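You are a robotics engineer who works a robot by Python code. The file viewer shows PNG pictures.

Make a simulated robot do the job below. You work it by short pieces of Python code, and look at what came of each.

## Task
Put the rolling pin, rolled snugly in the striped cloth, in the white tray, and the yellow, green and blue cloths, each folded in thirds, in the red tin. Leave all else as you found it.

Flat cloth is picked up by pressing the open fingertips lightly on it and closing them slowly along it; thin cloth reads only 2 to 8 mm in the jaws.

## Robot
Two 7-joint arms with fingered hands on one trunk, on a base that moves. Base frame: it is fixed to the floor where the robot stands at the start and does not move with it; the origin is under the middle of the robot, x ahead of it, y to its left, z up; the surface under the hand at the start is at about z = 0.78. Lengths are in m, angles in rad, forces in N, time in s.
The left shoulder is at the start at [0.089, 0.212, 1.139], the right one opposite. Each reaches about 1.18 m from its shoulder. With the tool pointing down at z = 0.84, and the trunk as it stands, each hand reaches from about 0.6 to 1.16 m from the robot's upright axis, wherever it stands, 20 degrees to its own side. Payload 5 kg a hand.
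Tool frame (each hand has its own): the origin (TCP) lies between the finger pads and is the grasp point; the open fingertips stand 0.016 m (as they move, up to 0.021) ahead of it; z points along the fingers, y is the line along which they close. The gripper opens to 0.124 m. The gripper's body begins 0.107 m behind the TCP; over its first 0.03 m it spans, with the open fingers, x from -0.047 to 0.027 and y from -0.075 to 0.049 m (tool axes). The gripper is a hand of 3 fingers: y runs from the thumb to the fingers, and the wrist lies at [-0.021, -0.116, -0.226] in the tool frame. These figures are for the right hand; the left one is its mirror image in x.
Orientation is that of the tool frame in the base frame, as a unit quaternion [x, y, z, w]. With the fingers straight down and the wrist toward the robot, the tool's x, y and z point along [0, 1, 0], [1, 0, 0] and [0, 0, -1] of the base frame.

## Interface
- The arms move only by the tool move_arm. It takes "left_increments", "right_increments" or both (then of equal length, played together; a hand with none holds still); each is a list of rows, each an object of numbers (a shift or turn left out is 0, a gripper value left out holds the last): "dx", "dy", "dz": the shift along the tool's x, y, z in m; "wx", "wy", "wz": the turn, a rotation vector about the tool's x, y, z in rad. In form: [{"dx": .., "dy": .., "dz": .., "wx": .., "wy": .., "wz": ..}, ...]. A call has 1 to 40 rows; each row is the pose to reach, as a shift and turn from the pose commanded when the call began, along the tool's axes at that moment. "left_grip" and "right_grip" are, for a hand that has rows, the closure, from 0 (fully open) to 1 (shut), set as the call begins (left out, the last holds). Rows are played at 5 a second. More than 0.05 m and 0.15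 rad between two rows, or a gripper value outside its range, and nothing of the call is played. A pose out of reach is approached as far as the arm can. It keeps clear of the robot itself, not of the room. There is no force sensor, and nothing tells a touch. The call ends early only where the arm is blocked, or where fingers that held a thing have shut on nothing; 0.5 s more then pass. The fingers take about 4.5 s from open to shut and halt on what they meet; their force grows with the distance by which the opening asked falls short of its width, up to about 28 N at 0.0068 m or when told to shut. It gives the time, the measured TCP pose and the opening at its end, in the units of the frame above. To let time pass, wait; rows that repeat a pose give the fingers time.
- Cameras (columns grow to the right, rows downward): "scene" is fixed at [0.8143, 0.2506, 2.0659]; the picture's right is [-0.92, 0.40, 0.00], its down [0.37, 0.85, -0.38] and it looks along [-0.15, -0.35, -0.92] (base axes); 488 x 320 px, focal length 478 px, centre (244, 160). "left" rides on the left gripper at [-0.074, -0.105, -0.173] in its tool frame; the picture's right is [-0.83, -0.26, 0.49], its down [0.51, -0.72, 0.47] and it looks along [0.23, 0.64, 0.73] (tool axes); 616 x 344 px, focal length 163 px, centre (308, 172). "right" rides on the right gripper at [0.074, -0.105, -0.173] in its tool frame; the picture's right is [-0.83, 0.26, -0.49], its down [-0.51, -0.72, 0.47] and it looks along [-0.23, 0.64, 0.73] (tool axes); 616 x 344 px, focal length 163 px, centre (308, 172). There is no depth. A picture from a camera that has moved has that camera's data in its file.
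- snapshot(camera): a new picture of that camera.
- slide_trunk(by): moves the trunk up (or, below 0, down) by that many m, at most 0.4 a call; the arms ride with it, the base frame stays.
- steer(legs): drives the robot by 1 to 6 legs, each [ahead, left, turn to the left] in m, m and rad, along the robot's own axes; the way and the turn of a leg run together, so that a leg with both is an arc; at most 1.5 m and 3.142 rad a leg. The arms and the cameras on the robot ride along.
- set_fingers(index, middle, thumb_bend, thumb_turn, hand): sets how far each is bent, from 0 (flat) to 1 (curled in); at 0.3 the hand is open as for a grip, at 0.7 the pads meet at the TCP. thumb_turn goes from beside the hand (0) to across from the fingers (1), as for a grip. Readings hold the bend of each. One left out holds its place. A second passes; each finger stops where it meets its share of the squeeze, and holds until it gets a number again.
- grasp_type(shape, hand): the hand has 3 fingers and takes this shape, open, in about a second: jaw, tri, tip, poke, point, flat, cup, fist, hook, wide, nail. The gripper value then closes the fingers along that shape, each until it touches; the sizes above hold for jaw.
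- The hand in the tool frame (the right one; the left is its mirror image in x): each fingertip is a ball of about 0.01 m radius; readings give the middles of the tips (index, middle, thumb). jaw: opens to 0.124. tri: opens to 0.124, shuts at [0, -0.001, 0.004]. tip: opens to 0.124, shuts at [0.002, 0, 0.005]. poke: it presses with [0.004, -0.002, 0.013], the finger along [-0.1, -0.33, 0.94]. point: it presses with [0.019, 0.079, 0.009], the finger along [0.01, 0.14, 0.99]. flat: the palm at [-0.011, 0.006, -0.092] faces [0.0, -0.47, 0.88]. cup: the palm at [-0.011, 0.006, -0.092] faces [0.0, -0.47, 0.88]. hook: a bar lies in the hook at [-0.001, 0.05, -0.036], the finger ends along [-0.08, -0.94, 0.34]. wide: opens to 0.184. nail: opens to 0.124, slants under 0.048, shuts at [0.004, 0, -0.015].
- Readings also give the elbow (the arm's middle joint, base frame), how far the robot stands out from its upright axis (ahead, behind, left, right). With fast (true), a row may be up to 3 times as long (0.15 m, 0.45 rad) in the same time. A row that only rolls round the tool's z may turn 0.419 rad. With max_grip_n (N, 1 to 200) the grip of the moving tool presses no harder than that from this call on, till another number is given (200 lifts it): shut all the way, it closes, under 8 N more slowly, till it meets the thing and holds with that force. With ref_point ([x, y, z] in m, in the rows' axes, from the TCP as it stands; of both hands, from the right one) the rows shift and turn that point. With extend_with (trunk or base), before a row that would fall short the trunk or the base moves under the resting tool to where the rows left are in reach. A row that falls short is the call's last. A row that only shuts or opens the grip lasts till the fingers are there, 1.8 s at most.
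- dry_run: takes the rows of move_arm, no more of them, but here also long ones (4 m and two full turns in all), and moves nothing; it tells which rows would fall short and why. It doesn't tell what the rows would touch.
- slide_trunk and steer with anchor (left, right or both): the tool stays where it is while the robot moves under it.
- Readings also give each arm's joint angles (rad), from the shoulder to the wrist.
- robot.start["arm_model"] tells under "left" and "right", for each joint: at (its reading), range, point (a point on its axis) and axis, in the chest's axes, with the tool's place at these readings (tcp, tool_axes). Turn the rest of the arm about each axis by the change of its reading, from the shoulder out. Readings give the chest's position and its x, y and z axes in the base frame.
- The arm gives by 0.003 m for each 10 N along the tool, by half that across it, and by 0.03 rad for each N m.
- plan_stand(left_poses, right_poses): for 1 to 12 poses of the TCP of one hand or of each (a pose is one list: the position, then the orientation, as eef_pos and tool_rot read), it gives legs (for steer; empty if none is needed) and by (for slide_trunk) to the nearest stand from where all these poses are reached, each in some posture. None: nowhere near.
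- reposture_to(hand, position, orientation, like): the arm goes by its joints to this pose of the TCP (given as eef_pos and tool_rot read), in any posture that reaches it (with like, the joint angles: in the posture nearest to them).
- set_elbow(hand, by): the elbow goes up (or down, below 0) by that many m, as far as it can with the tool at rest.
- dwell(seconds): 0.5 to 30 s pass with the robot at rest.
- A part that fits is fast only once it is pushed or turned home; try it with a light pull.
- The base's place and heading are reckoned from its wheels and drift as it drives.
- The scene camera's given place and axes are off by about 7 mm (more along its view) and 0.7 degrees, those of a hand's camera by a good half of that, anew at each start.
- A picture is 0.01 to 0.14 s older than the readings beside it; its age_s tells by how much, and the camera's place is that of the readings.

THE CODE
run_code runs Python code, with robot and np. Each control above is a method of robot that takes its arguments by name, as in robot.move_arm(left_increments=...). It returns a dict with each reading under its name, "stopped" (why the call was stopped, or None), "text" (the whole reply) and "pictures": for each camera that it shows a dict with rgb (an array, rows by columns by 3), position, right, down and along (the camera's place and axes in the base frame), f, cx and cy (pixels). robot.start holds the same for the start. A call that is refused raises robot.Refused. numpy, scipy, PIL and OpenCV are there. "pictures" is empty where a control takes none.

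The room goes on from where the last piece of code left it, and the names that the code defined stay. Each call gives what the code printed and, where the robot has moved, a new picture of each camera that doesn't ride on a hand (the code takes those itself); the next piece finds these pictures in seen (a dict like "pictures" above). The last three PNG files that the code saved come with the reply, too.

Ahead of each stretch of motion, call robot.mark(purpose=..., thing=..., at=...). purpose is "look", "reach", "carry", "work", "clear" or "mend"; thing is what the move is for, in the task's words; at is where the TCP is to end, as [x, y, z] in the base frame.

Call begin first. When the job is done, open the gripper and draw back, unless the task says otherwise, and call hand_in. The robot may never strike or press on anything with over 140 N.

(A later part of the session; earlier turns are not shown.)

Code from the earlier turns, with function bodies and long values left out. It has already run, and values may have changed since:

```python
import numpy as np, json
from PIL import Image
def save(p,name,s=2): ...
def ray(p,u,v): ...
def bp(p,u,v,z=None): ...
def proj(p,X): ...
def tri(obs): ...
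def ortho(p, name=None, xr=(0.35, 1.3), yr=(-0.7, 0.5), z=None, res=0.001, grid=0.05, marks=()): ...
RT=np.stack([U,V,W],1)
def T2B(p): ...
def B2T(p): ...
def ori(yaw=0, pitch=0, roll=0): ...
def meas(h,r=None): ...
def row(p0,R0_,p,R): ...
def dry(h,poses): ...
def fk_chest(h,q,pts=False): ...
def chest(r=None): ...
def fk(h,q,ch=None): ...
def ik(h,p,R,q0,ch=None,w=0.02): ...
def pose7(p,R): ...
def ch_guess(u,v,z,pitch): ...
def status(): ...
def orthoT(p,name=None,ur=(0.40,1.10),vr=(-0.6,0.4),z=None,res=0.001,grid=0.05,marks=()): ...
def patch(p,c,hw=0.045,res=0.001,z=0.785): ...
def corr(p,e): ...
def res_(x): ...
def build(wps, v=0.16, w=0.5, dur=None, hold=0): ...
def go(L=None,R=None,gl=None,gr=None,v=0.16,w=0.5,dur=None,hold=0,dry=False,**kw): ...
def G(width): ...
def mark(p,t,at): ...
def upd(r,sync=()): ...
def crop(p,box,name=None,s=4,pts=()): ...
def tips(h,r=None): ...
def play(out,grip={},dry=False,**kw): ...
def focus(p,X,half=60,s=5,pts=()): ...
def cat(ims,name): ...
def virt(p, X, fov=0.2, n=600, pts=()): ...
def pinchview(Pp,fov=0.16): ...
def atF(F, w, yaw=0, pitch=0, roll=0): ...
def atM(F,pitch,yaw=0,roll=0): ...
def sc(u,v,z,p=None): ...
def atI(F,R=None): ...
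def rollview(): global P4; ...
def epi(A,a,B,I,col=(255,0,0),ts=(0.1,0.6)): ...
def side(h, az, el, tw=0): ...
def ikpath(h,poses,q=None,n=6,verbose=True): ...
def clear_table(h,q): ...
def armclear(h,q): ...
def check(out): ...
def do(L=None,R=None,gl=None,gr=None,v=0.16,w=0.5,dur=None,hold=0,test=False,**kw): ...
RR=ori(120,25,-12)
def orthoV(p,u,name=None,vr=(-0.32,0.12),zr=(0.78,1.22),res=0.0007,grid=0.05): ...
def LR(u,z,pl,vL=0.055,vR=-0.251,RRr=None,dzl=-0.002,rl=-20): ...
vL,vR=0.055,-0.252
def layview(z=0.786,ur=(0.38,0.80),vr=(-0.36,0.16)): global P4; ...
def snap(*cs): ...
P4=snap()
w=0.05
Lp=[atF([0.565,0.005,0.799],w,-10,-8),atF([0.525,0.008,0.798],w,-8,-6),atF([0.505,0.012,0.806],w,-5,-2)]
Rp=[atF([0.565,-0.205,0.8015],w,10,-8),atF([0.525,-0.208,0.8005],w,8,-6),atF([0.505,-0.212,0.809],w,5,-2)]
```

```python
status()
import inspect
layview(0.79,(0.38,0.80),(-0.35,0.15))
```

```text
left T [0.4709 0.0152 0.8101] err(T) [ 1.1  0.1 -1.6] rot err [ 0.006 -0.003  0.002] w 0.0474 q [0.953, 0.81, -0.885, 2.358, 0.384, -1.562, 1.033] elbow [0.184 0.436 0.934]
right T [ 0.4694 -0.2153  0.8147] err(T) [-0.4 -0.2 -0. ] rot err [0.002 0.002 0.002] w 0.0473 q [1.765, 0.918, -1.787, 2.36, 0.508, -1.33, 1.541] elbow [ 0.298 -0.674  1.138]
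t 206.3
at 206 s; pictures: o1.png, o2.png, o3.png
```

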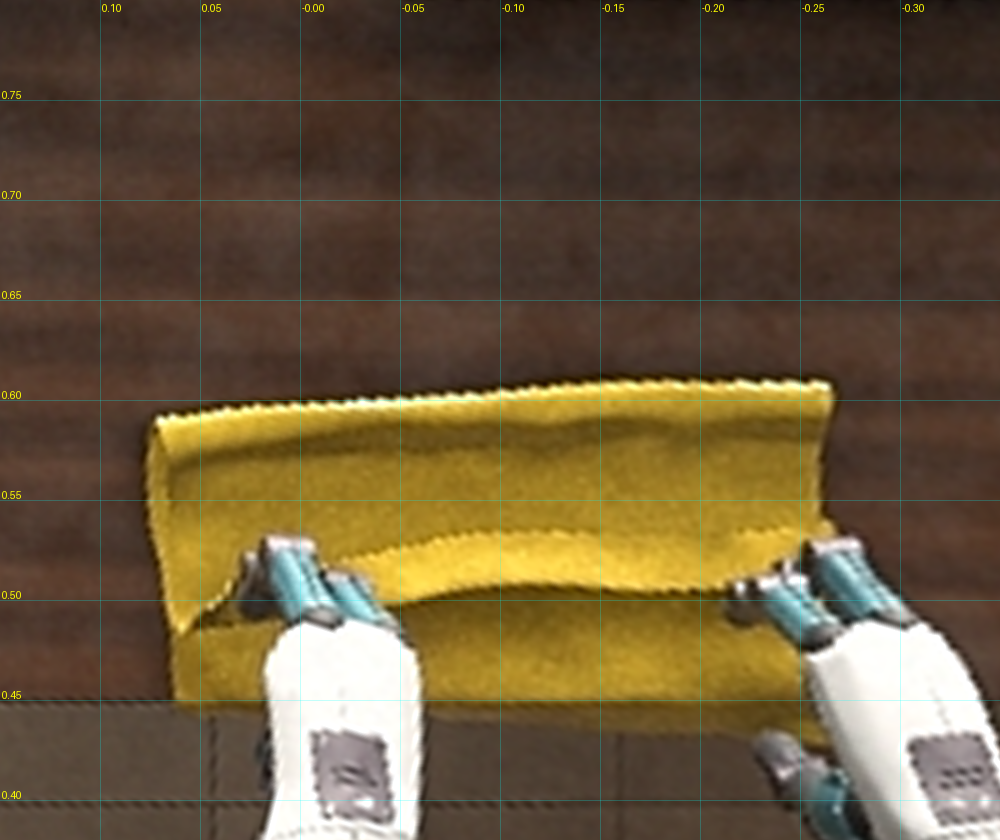

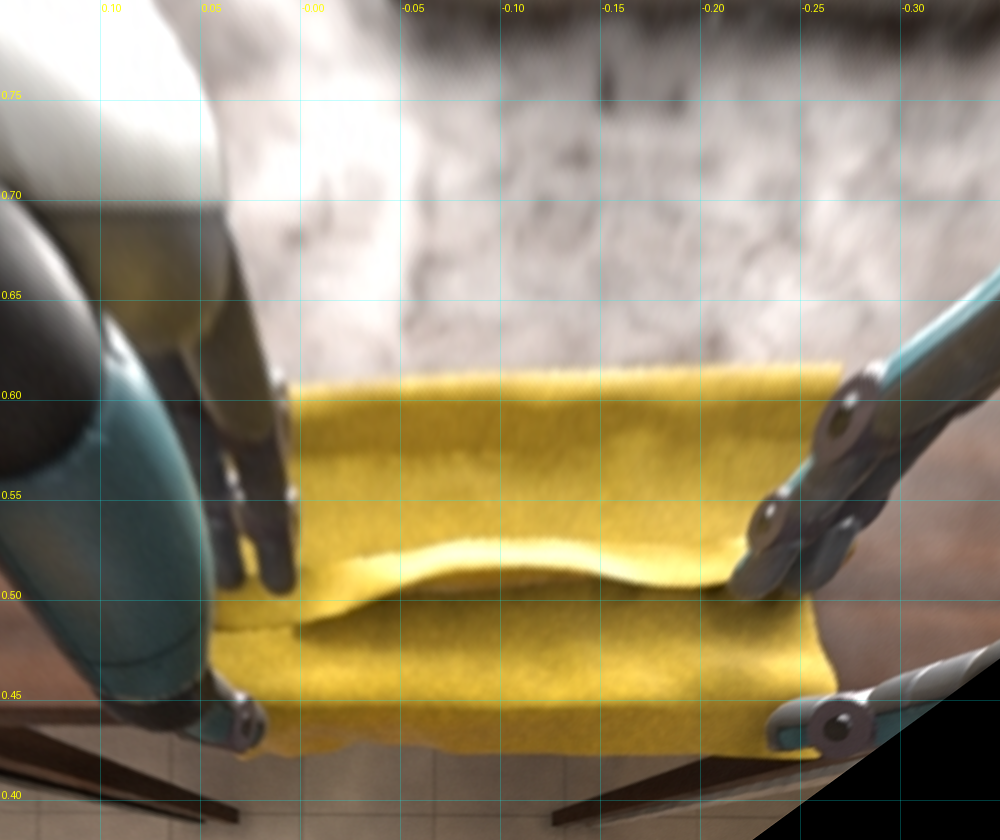

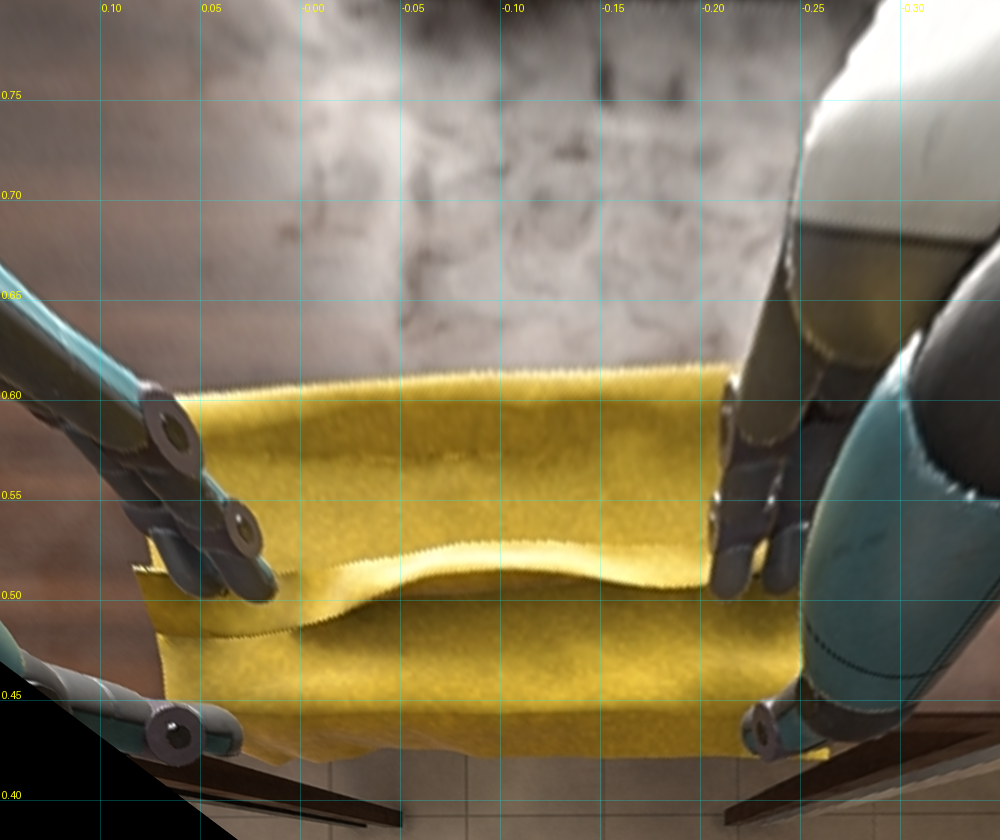

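```python
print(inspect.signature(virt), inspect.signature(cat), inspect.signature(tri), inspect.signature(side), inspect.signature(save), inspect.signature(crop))
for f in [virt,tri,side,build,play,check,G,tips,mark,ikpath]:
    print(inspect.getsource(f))
cat([virt(P4['right'],T2B([0.50,0.03,0.80]),0.2),virt(P4['left'],T2B([0.50,-0.23,0.80]),0.2)],'c1.png')
cat([virt(P4['left'],T2B([0.50,0.02,0.80]),0.2),virt(P4['right'],T2B([0.50,-0.22,0.80]),0.2)],'c2.png')
Image.fromarray(P4['scene']['rgb']).resize((1464,960),Image.BICUBIC).save('s.png')
```

```text
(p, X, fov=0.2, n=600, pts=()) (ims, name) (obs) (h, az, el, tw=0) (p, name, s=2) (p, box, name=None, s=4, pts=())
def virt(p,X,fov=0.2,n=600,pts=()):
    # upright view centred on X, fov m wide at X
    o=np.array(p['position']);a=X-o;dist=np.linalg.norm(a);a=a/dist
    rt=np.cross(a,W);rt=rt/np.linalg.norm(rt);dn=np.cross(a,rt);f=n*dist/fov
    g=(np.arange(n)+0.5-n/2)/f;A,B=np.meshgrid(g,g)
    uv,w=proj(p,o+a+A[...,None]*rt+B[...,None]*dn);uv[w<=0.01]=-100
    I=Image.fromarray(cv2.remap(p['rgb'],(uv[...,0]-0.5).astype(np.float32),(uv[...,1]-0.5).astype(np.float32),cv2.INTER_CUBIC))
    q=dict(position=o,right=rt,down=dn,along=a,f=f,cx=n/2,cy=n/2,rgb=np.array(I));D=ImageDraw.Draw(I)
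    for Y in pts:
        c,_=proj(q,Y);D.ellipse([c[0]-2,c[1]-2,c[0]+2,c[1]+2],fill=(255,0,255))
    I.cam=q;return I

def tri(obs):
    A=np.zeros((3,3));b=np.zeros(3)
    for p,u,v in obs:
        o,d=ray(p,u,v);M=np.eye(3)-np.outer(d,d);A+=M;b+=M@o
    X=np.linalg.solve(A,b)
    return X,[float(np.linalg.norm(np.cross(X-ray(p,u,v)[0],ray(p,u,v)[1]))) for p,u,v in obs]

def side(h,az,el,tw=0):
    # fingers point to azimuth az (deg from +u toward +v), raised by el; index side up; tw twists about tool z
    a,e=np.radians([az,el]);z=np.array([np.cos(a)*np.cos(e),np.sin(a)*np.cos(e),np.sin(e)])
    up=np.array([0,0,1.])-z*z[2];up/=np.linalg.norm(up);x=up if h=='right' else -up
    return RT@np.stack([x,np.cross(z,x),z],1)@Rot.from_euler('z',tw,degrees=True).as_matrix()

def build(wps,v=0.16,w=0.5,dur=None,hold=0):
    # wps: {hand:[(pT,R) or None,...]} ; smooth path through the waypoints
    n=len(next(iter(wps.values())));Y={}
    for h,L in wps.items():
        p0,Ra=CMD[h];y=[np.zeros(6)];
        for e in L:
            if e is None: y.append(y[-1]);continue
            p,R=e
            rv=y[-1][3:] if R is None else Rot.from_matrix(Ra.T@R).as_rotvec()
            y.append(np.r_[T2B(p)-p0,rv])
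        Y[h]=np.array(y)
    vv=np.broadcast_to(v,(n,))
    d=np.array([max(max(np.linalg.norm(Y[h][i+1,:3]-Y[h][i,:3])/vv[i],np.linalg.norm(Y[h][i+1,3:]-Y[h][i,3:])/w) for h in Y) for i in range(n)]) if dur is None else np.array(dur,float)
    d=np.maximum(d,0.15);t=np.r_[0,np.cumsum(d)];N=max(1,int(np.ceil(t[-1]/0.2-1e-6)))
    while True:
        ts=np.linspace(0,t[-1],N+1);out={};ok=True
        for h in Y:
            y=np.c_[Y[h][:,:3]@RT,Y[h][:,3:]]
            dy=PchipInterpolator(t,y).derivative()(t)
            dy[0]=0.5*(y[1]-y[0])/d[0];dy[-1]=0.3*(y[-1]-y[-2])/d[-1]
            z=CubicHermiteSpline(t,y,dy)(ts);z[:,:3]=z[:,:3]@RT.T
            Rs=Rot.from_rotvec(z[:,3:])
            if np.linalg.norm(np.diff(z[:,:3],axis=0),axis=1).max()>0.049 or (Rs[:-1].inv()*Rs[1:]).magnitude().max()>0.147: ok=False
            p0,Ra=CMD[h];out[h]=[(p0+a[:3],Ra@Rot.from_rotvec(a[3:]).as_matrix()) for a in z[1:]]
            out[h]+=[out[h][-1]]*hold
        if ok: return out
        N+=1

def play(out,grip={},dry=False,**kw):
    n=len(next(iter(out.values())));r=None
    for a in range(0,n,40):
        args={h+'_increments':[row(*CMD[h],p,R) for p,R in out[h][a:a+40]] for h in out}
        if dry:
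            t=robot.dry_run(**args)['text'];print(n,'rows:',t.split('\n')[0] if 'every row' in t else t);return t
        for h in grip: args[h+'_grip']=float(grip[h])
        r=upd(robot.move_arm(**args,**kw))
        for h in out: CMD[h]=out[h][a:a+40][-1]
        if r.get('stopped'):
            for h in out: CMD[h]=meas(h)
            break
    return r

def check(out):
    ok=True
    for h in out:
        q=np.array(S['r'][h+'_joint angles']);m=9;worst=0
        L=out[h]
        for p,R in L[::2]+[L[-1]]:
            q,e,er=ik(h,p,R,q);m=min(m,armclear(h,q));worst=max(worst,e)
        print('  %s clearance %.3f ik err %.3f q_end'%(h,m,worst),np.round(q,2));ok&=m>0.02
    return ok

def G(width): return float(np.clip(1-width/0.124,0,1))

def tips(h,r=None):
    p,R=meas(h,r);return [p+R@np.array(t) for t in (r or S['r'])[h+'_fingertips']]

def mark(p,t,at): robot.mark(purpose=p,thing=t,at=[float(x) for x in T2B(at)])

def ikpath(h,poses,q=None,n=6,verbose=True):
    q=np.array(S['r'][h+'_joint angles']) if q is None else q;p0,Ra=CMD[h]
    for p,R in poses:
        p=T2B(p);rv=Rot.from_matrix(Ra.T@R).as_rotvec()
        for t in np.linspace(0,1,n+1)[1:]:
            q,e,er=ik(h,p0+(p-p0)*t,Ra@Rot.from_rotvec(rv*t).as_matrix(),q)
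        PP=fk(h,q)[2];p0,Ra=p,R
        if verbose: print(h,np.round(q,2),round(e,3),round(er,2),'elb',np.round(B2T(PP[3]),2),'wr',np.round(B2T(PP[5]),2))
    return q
at 206 s; pictures: c1.png, c2.png, s.png
```

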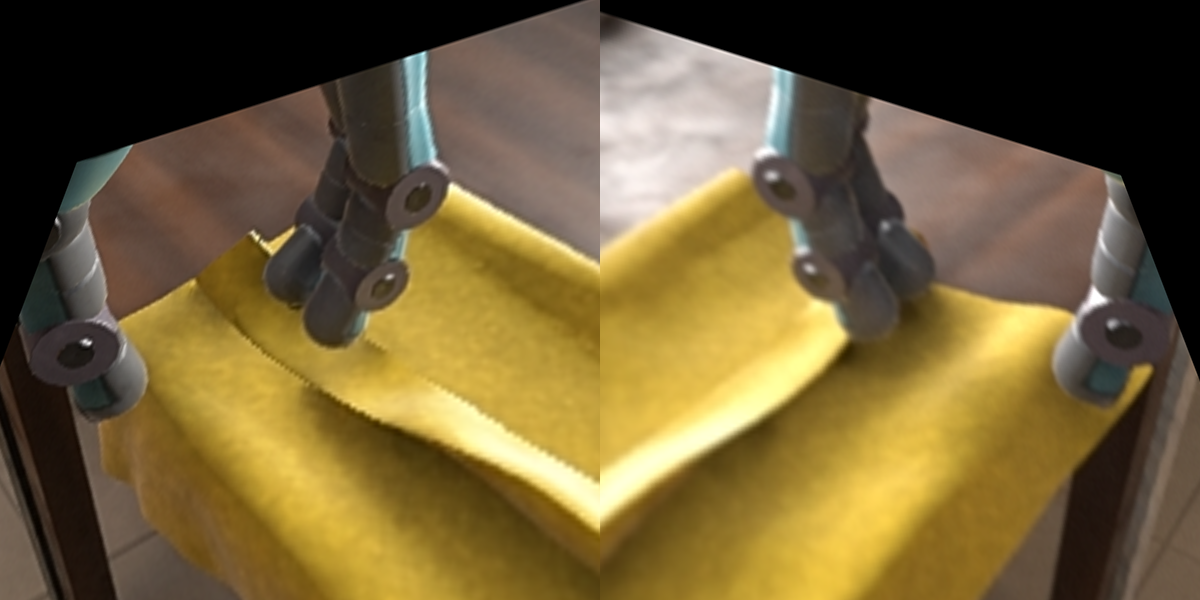

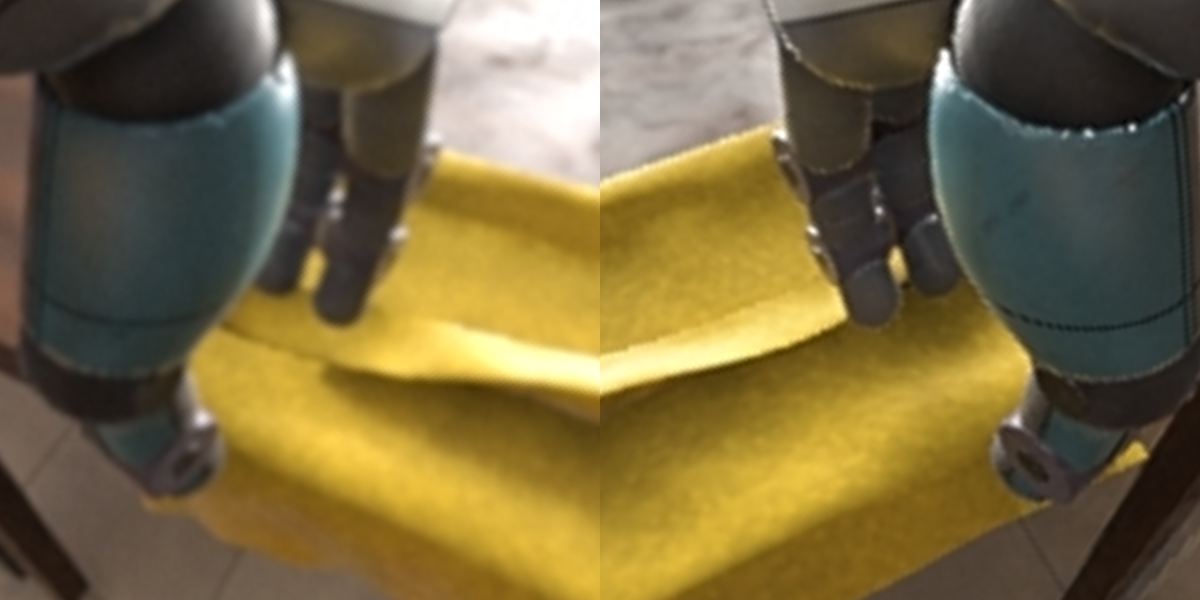

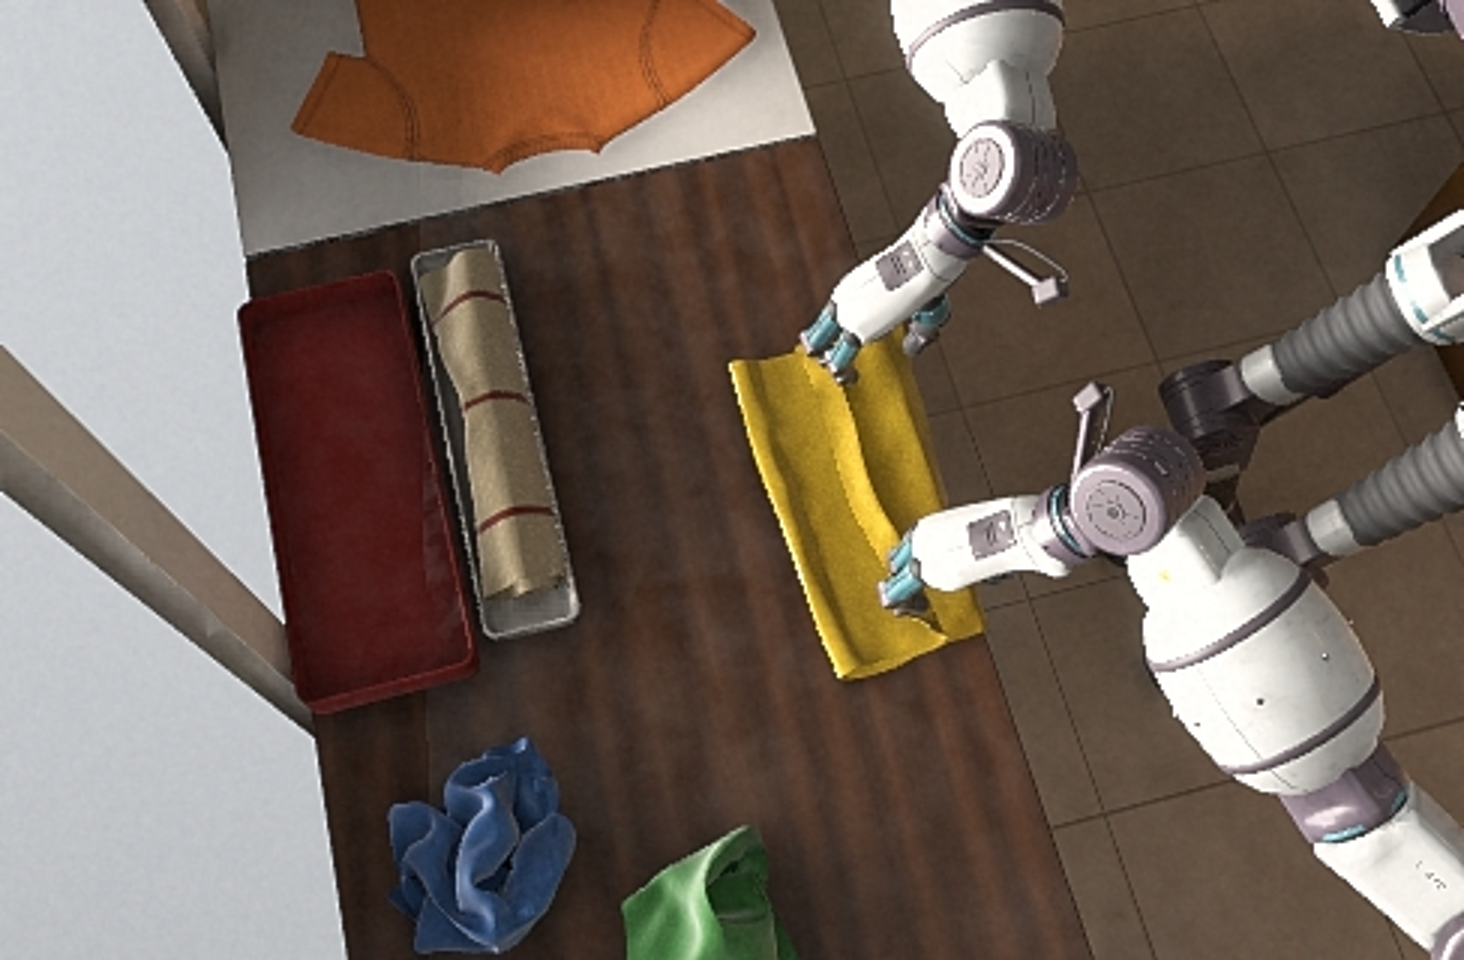

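```python
a=virt(P4['right'],T2B([0.50,0.03,0.80]),0.2).cam;b=virt(P4['left'],T2B([0.50,-0.23,0.80]),0.2).cam
c=virt(P4['left'],T2B([0.50,0.02,0.80]),0.2).cam;d=virt(P4['right'],T2B([0.50,-0.22,0.80]),0.2).cam
X,e=tri([(b,552,367),(d,548,455)]);print('near right',B2T(X),e)
print('cams',B2T(P4['left']['position']),B2T(P4['right']['position']))
A=virt(P4['right'],T2B([0.44,0.0,0.77]),0.2);B=virt(P4['left'],T2B([0.44,0.0,0.77]),0.2)
cat([A,B],'c1.png')
C=virt(P4['right'],T2B([0.44,-0.18,0.77]),0.2);D=virt(P4['left'],T2B([0.44,-0.18,0.77]),0.2)
cat([C,D],'c2.png')
cat([Image.fromarray(P4['left']['rgb']),Image.fromarray(P4['right']['rgb'])],'c3.png')
```

```text
near right [ 0.4235423  -0.26878301  0.78166449] [0.00037241715633028015, 0.0003724171563303141]
cams [ 0.36686464 -0.04577398  0.98588042] [ 0.36500314 -0.15329856  0.99315402]
at 206 s; pictures: c1.png, c2.png, c3.png
```

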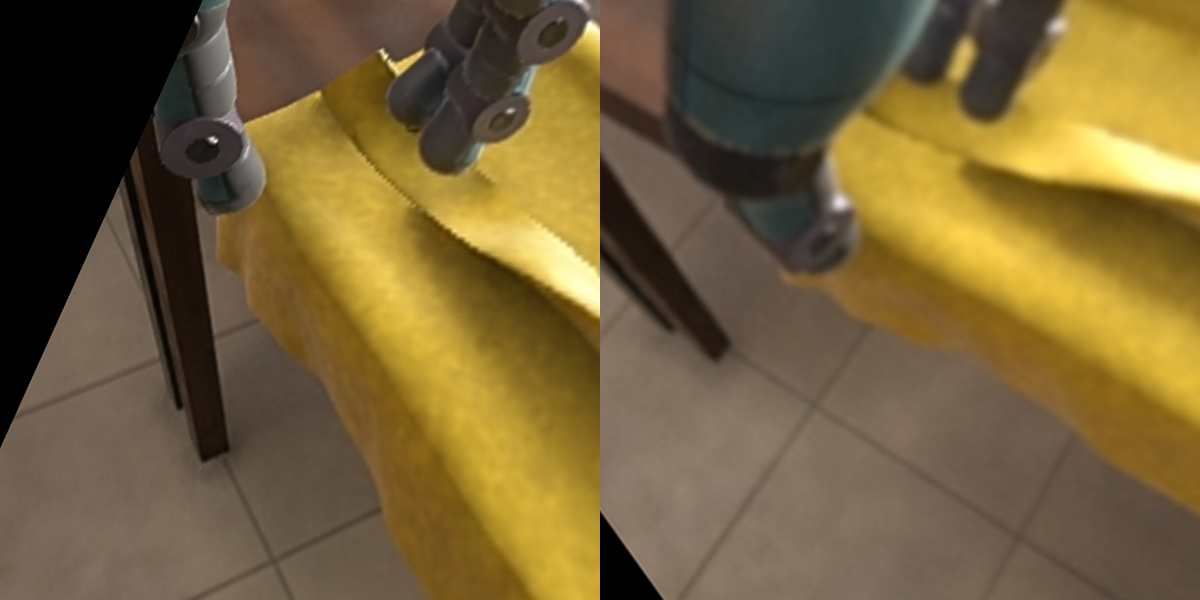

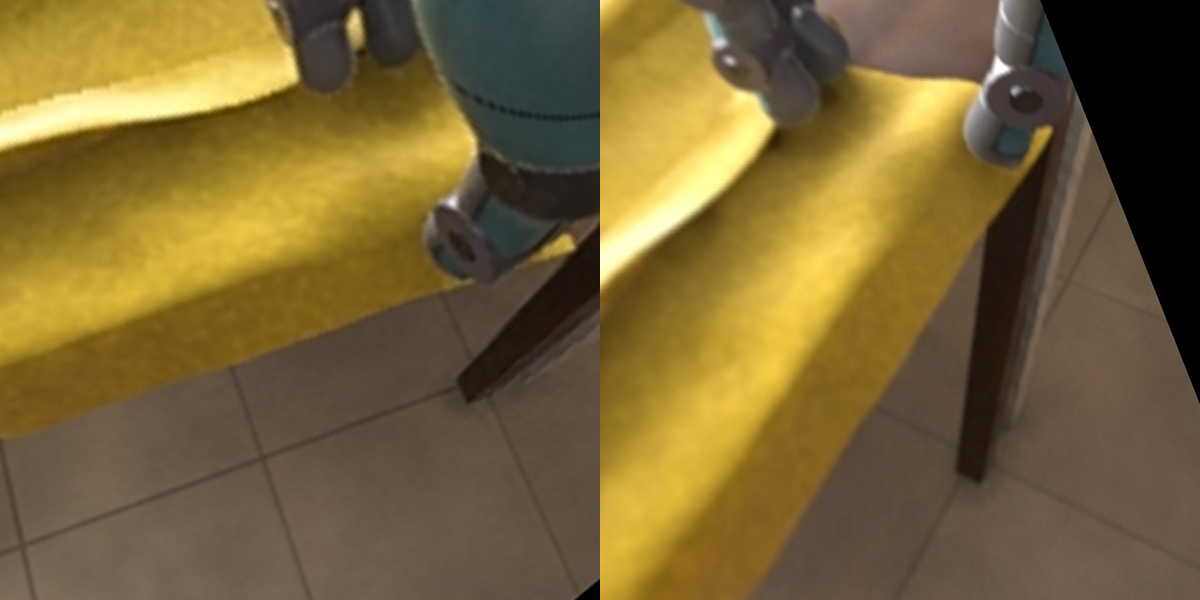

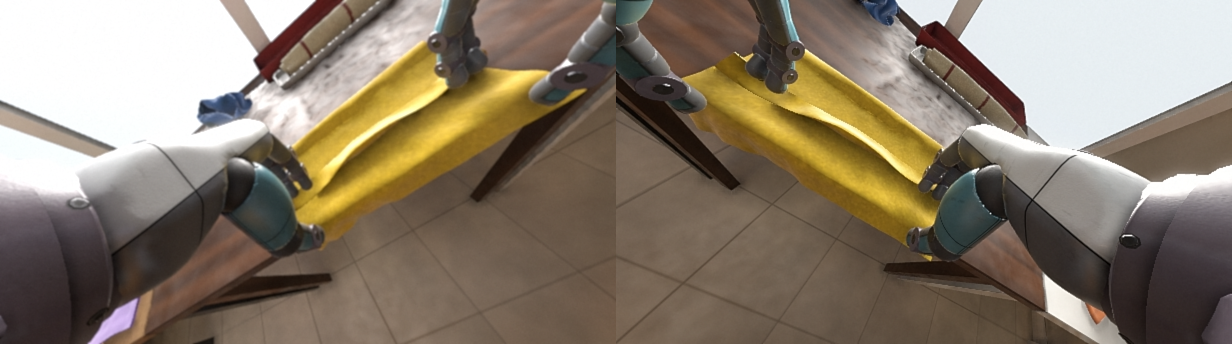

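```python
for pa,pb in [((220,257),(182,272)),((250,305),(238,312)),((303,360),(322,347)),((322,380),(365,352)),((383,490),(472,440)),((385,530),(500,465))]:
    X,e=tri([(A.cam,*pa),(B.cam,*pb)]);print(np.round(B2T(X),4),np.round(e,4))
# rim position from hand cams
for p in (P4['left'],P4['right']): pass
orthoT(P4['scene'],'o1.png',ur=(0.40,0.56),vr=(-0.30,0.12),z=0.783,res=0.0003,grid=0.02)
```

```text
[0.4313 0.0476 0.748 ] [0.0022 0.0022]
[0.4308 0.0213 0.7478] [0.0007 0.0007]
[ 0.4348 -0.0125  0.754 ] [0.0002 0.0002]
[ 0.4363 -0.027   0.763 ] [0.0017 0.0017]
[ 0.4311 -0.0702  0.7662] [0.0013 0.0013]
[ 0.4272 -0.0809  0.7665] [0.0002 0.0002]
at 206 s; pictures: o1.png
```

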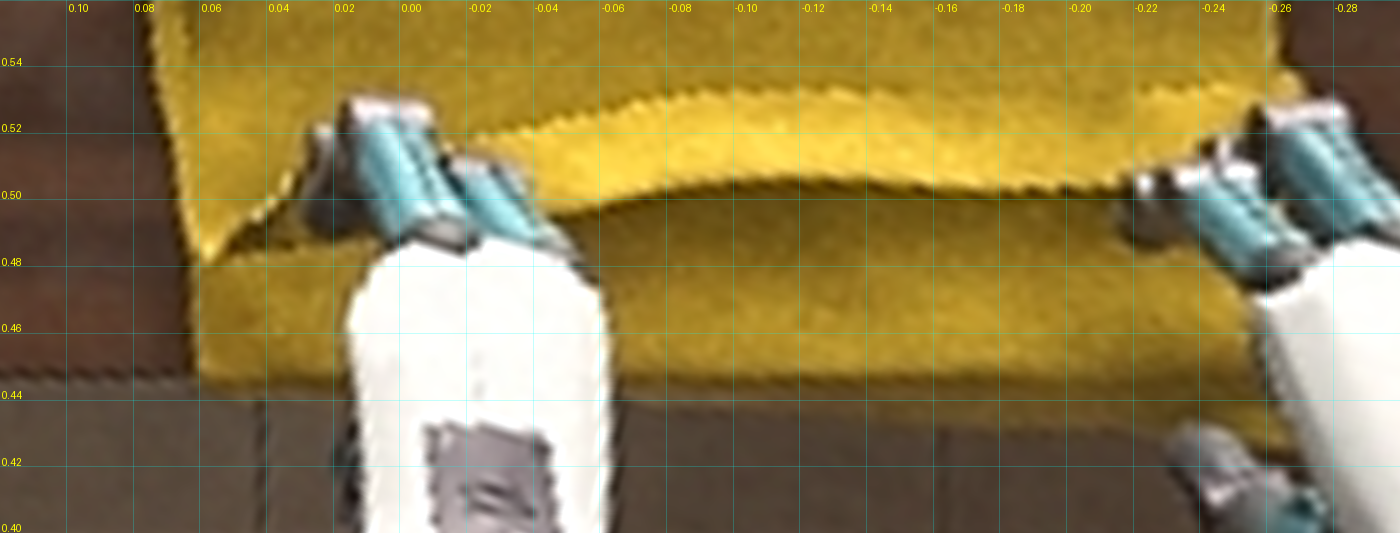

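```python
vL,vR=0.044,-0.251
w=0.047
Lp=[atF([0.503,0.022,0.828],w,-4,4),atF([0.462,vL-0.004,0.822],w,-1,26),atF([0.449,vL,0.800],w,0,36),atF([0.450,vL,0.7898],w,0,39),atF([0.471,vL,0.7898],w,0,44),atF([0.470,vL,0.800],w,0,48),atF([0.458,vL,0.800],w,0,54)]
Rp=[atF([0.502,-0.220,0.828],w,4,4),atF([0.475,-0.243,0.825],w,1,22),atF([0.464,vR,0.816],w,0,33),atF([0.461,vR,0.811],w,0,39),atF([0.459,vR,0.807],w,0,45),atF([0.458,vR,0.805],w,0,50),atF([0.458,vR,0.804],w,0,54)]
do(L=Lp,R=Rp,dur=[0.5,0.9,0.5,0.5,0.7,0.4,0.4],test=True)
ikpath('left',Lp);ikpath('right',Rp)
```

```text
20 rows: every row is in reach
  left clearance 0.177 ik err 0.018 q_end [ 0.53  0.91 -1.16  2.25 -1.27 -1.26  1.75]
  right clearance 0.188 ik err 0.016 q_end [ 1.2   0.93 -1.92  2.26 -1.11 -1.63  1.9 ]
left [ 0.92  0.85 -0.88  2.43  0.27 -1.54  1.07] 0.0 0.0 elb [0.17 0.45 0.94] wr [0.34 0.05 1.05]
left [ 0.73  0.96 -1.11  2.46 -0.49 -1.34  1.4 ] 0.017 0.03 elb [0.1  0.48 0.95] wr [0.23 0.06 0.94]
left [ 0.65  0.98 -1.19  2.43 -0.79 -1.32  1.54] 0.0 0.0 elb [0.07 0.49 0.95] wr [0.19 0.07 0.9 ]
left [ 0.63  0.97 -1.21  2.38 -0.89 -1.3   1.59] 0.0 0.0 elb [0.06 0.48 0.94] wr [0.19 0.07 0.87]
left [ 0.64  0.95 -1.21  2.32 -0.99 -1.28  1.65] 0.0 0.0 elb [0.07 0.48 0.93] wr [0.2  0.07 0.85]
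left [ 0.63  0.94 -1.21  2.3  -1.08 -1.28  1.68] 0.0 0.0 elb [0.06 0.48 0.93] wr [0.2  0.07 0.84]
left [ 0.6   0.93 -1.24  2.25 -1.25 -1.3   1.76] 0.0 0.0 elb [0.05 0.47 0.93] wr [0.18 0.07 0.81]
right [ 1.75  0.95 -1.79  2.42  0.37 -1.37  1.59] 0.0 0.0 elb [ 0.29 -0.68  1.14] wr [ 0.34 -0.25  1.05]
right [ 1.32  1.01 -1.64  2.46 -0.26 -1.45  1.62] 0.015 0.01 elb [ 0.21 -0.7   1.04] wr [ 0.26 -0.27  0.97]
right [ 1.02  1.02 -1.5   2.46 -0.62 -1.43  1.62] 0.0 0.0 elb [ 0.14 -0.7   1.  ] wr [ 0.21 -0.27  0.93]
right [ 0.98  1.01 -1.53  2.41 -0.8  -1.43  1.68] 0.0 0.0 elb [ 0.13 -0.7   0.99] wr [ 0.2  -0.27  0.9 ]
right [ 0.94  1.   -1.56  2.36 -0.97 -1.44  1.74] 0.0 0.0 elb [ 0.13 -0.7   0.98] wr [ 0.19 -0.27  0.86]
right [ 0.92  0.98 -1.57  2.3  -1.09 -1.45  1.79] 0.0 0.0 elb [ 0.12 -0.69  0.97] wr [ 0.19 -0.27  0.84]
right [ 0.91  0.97 -1.58  2.26 -1.18 -1.46  1.83] 0.0 0.0 elb [ 0.12 -0.69  0.96] wr [ 0.18 -0.27  0.82]
at 206 s; pictures: scene
```

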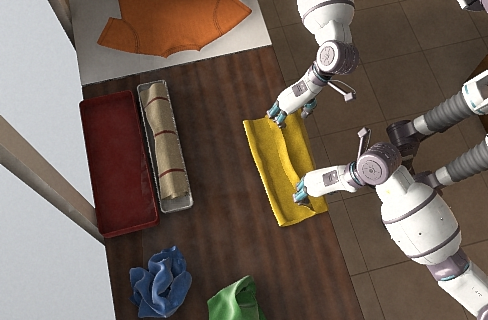

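```python
mark('mend','yellow cloth',Lp[-1][0])
do(L=Lp,R=Rp,dur=[0.5,0.9,0.5,0.5,0.7,0.4,0.4])
status()
for h in('left','right'): print(h,[np.round(B2T(t),4) for t in tips(h)])
P4=snap();pinchview(P4,0.16)
orthoT(P4['scene'],'o1.png',ur=(0.38,0.66),vr=(-0.32,0.12),z=0.783,res=0.0004,grid=0.02)
```

```text
20 rows: every row is in reach
  left clearance 0.177 ik err 0.018 q_end [ 0.53  0.91 -1.16  2.25 -1.27 -1.26  1.75]
  right clearance 0.188 ik err 0.016 q_end [ 1.2   0.93 -1.92  2.26 -1.11 -1.63  1.9 ]
left T [0.4354 0.0437 0.7742] err(T) [ 1.  -0.3 -0.9] rot err [ 0.002 -0.003 -0.002] w 0.0496 q [0.461, 0.89, -1.075, 2.25, -1.278, -1.204, 1.735] elbow [0.015 0.463 0.91 ]
right T [ 0.4332 -0.2518  0.7787] err(T) [-1.2 -0.8 -0.4] rot err [ 0.004 -0.002  0.001] w 0.0473 q [1.3, 0.908, -2.039, 2.26, -1.082, -1.696, 1.937] elbow [ 0.218 -0.672  1.006]
t 210.9
left [array([0.4609, 0.0352, 0.7997]), array([0.4606, 0.0599, 0.7993]), array([0.4175, 0.0438, 0.743 ])]
right [array([ 0.4573, -0.2421,  0.8027]), array([ 0.4574, -0.2663,  0.8025]), array([ 0.4151, -0.2517,  0.7468])]
at 211 s; pictures: scene, c1.png, c2.png, o1.png
```

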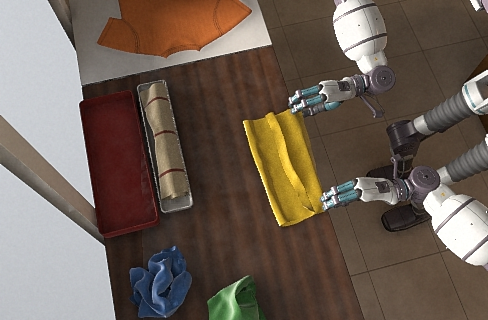

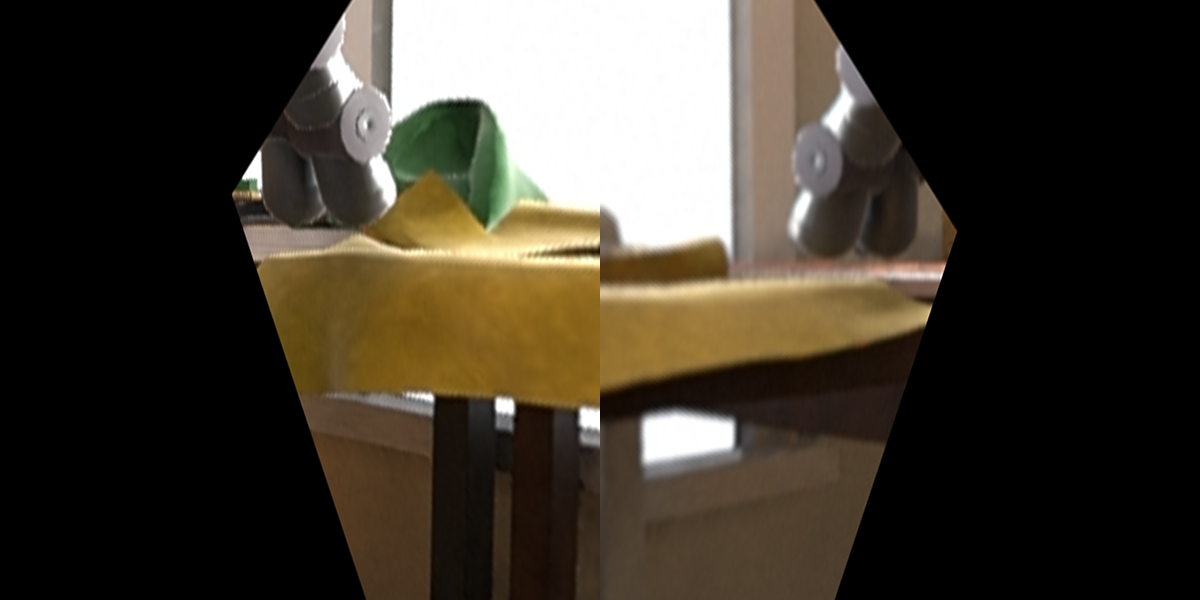

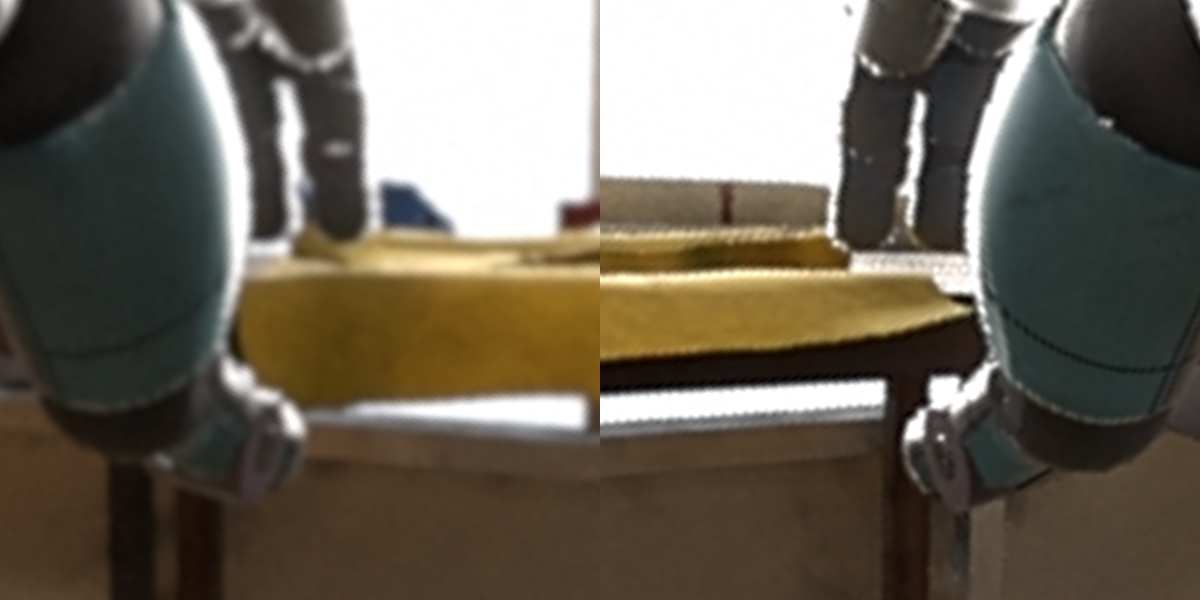

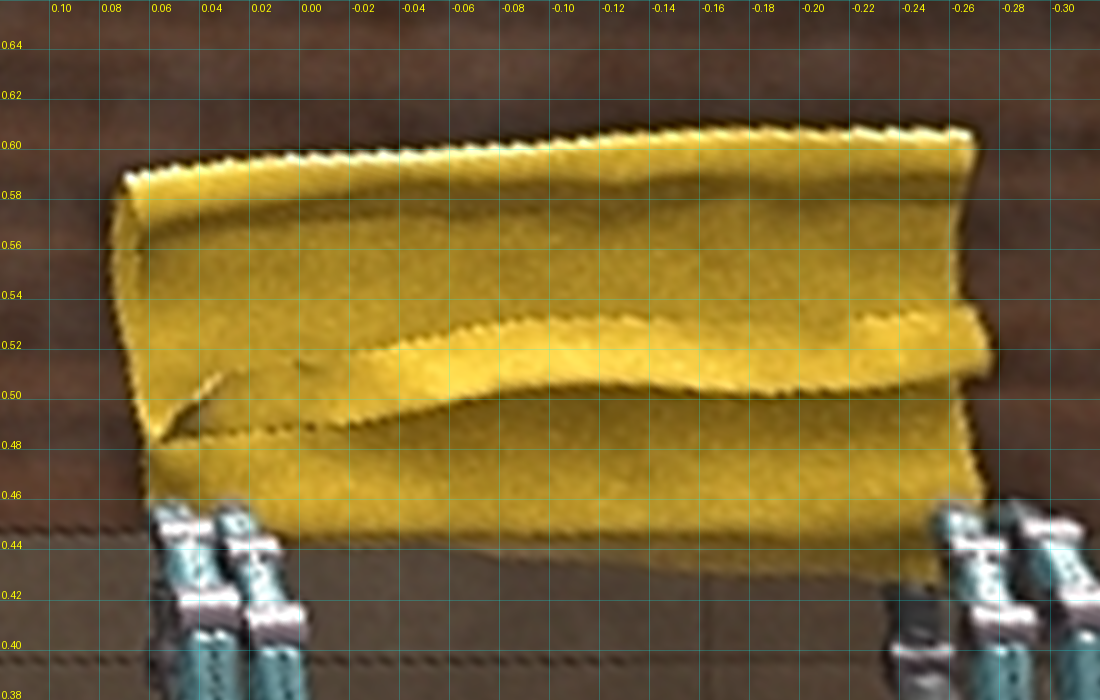

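```python
def atTh(Th,w,yaw=0,pitch=0,roll=0):
    R=ori(yaw,pitch,roll);return (np.array(Th,float)-RT.T@R@np.array([0,-(w/2+0.0105),0.003]),R)
vL,vR=0.040,-0.247
La=[atTh([0.423,0.042,0.731],0.057,0,59),atTh([0.4385,vL,0.729],0.060,0,60)]
Ra_=[atTh([0.424,-0.249,0.750],0.039,0,57),atTh([0.433,vR,0.756],0.030,0,58)]
mark('mend','yellow cloth',La[-1][0])
do(L=La,R=Ra_,gl=G(0.060),gr=G(0.030),dur=[0.5,0.5])
status()
for h in('left','right'): print(h,[np.round(B2T(t),4) for t in tips(h)])
P4=snap();pinchview(P4,0.16)
```

```text
5 rows: every row is in reach
  left clearance 0.169 ik err 0.000 q_end [ 0.49  0.85 -1.09  2.15 -1.41 -1.2   1.83]
  right clearance 0.169 ik err 0.000 q_end [ 1.29  0.88 -2.04  2.21 -1.14 -1.72  1.95]
left T [0.4572 0.0402 0.7648] err(T) [ 1.   0.2 -0.8] rot err [ 0.002  0.    -0.001] w 0.0576 q [0.478, 0.845, -1.073, 2.145, -1.41, -1.197, 1.829] elbow [0.021 0.447 0.895]
right T [ 0.4427 -0.2474  0.779 ] err(T) [-1.3 -0.4 -0.2] rot err [ 0.001 -0.003  0.002] w 0.0315 q [1.286, 0.883, -2.028, 2.211, -1.145, -1.716, 1.951] elbow [ 0.222 -0.664  0.997]
t 212.6
left [array([0.4811, 0.031 , 0.796 ]), array([0.4817, 0.0565, 0.796 ]), array([0.44  , 0.0407, 0.728 ])]
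right [array([ 0.4601, -0.2388,  0.7973]), array([ 0.4602, -0.2638,  0.7977]), array([ 0.4319, -0.247 ,  0.7553])]
at 213 s; pictures: scene, c1.png, c2.png
```

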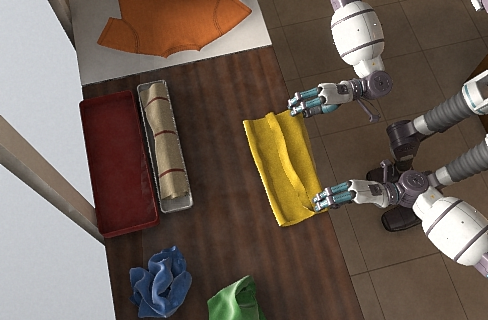

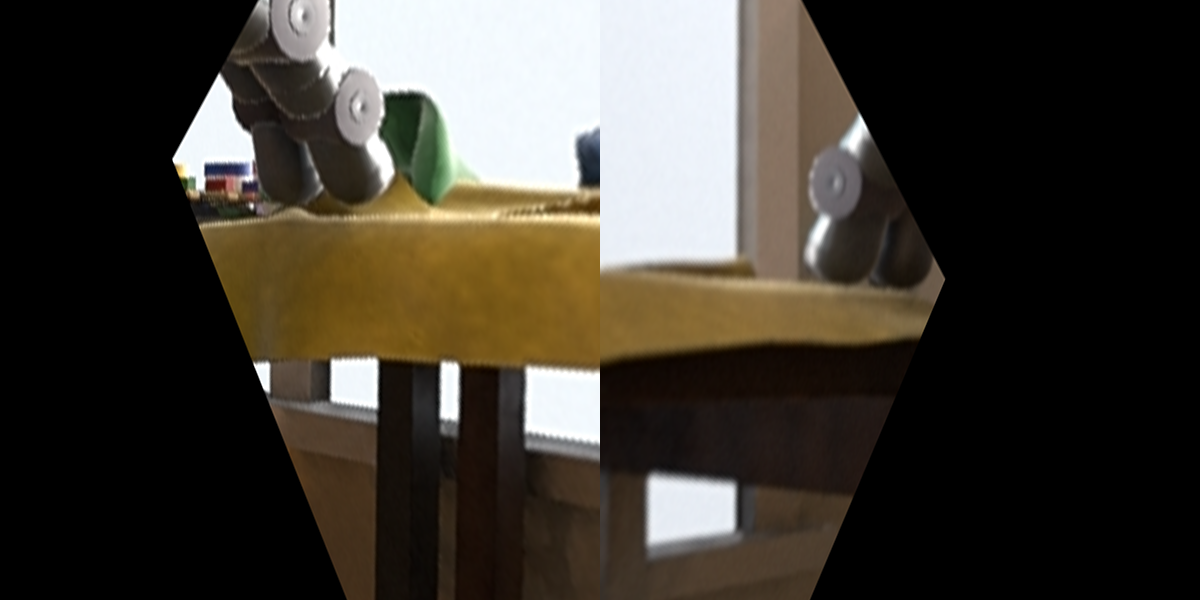

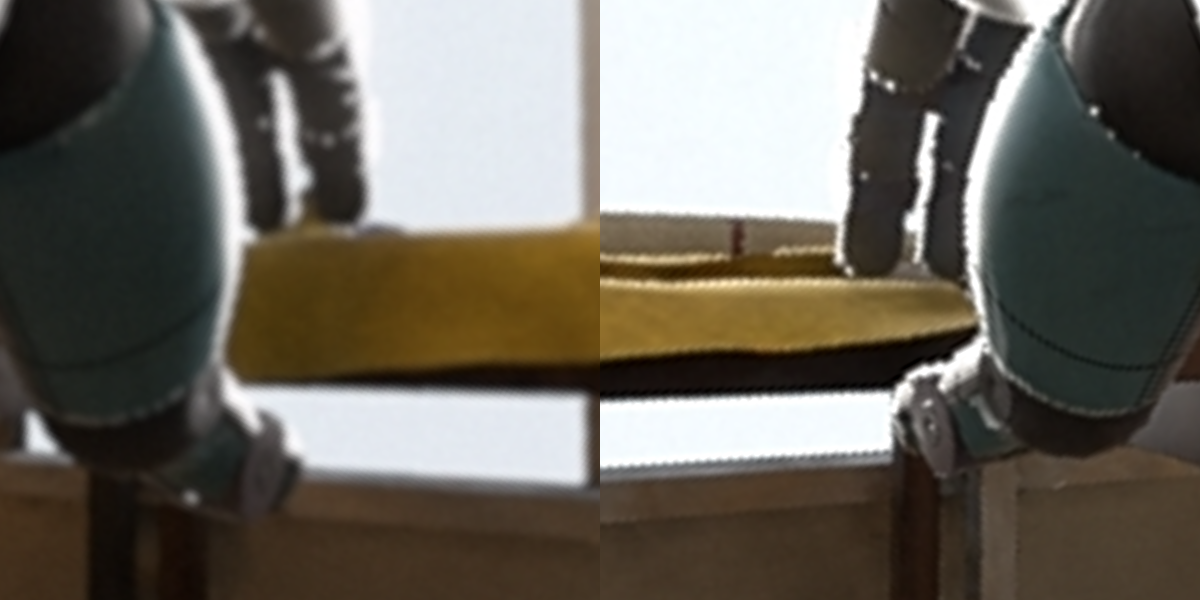

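```python
Lb=[atTh([0.4365,vL,0.738],0.050,0,60),atTh([0.431,vL,0.749],0.039,0,60),atTh([0.424,vL,0.758],0.028,0,59),atTh([0.418,vL,0.7655],0.016,0,58)]
Rb=[atTh([0.4335,vR,0.7635],0.020,0,58),atTh([0.4335,vR,0.766],0.016,0,58),None,None]
do(L=Lb,R=Rb,gl=G(0.016),gr=G(0.016),dur=[0.3,0.4,0.4,0.45])
status()
for h in('left','right'): print(h,[np.round(B2T(t),4) for t in tips(h)])
P4=snap();pinchview(P4,0.14)
orthoT(P4['scene'],'o1.png',ur=(0.38,0.66),vr=(-0.32,0.12),z=0.783,res=0.0004,grid=0.02)
```

```text
8 rows: every row is in reach
  left clearance 0.172 ik err 0.000 q_end [ 0.44  0.88 -1.08  2.24 -1.39 -1.22  1.77]
  right clearance 0.171 ik err 0.000 q_end [ 1.29  0.89 -2.03  2.22 -1.15 -1.72  1.94]
left T [0.4257 0.0398 0.7815] err(T) [ 0.4 -0.2 -1.3] rot err [ 0.003  0.    -0.001] w 0.0095 q [0.445, 0.883, -1.089, 2.239, -1.381, -1.229, 1.77] elbow [0.01  0.46  0.906]
right T [ 0.4394 -0.2467  0.7839] err(T) [-1.4  0.3  0.6] rot err [-0.002  0.001  0.002] w 0.0138 q [1.248, 0.899, -1.984, 2.227, -1.162, -1.695, 1.93] elbow [ 0.209 -0.668  0.993]
t 214.7
left [array([0.4354, 0.0317, 0.7884]), array([0.4358, 0.0555, 0.7906]), array([0.4216, 0.0391, 0.7703])]
right [array([ 0.4507, -0.2369,  0.7934]), array([ 0.4503, -0.262 ,  0.7941]), array([ 0.4336, -0.2451,  0.7722])]
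at 215 s; pictures: scene, c1.png, c2.png, o1.png
```

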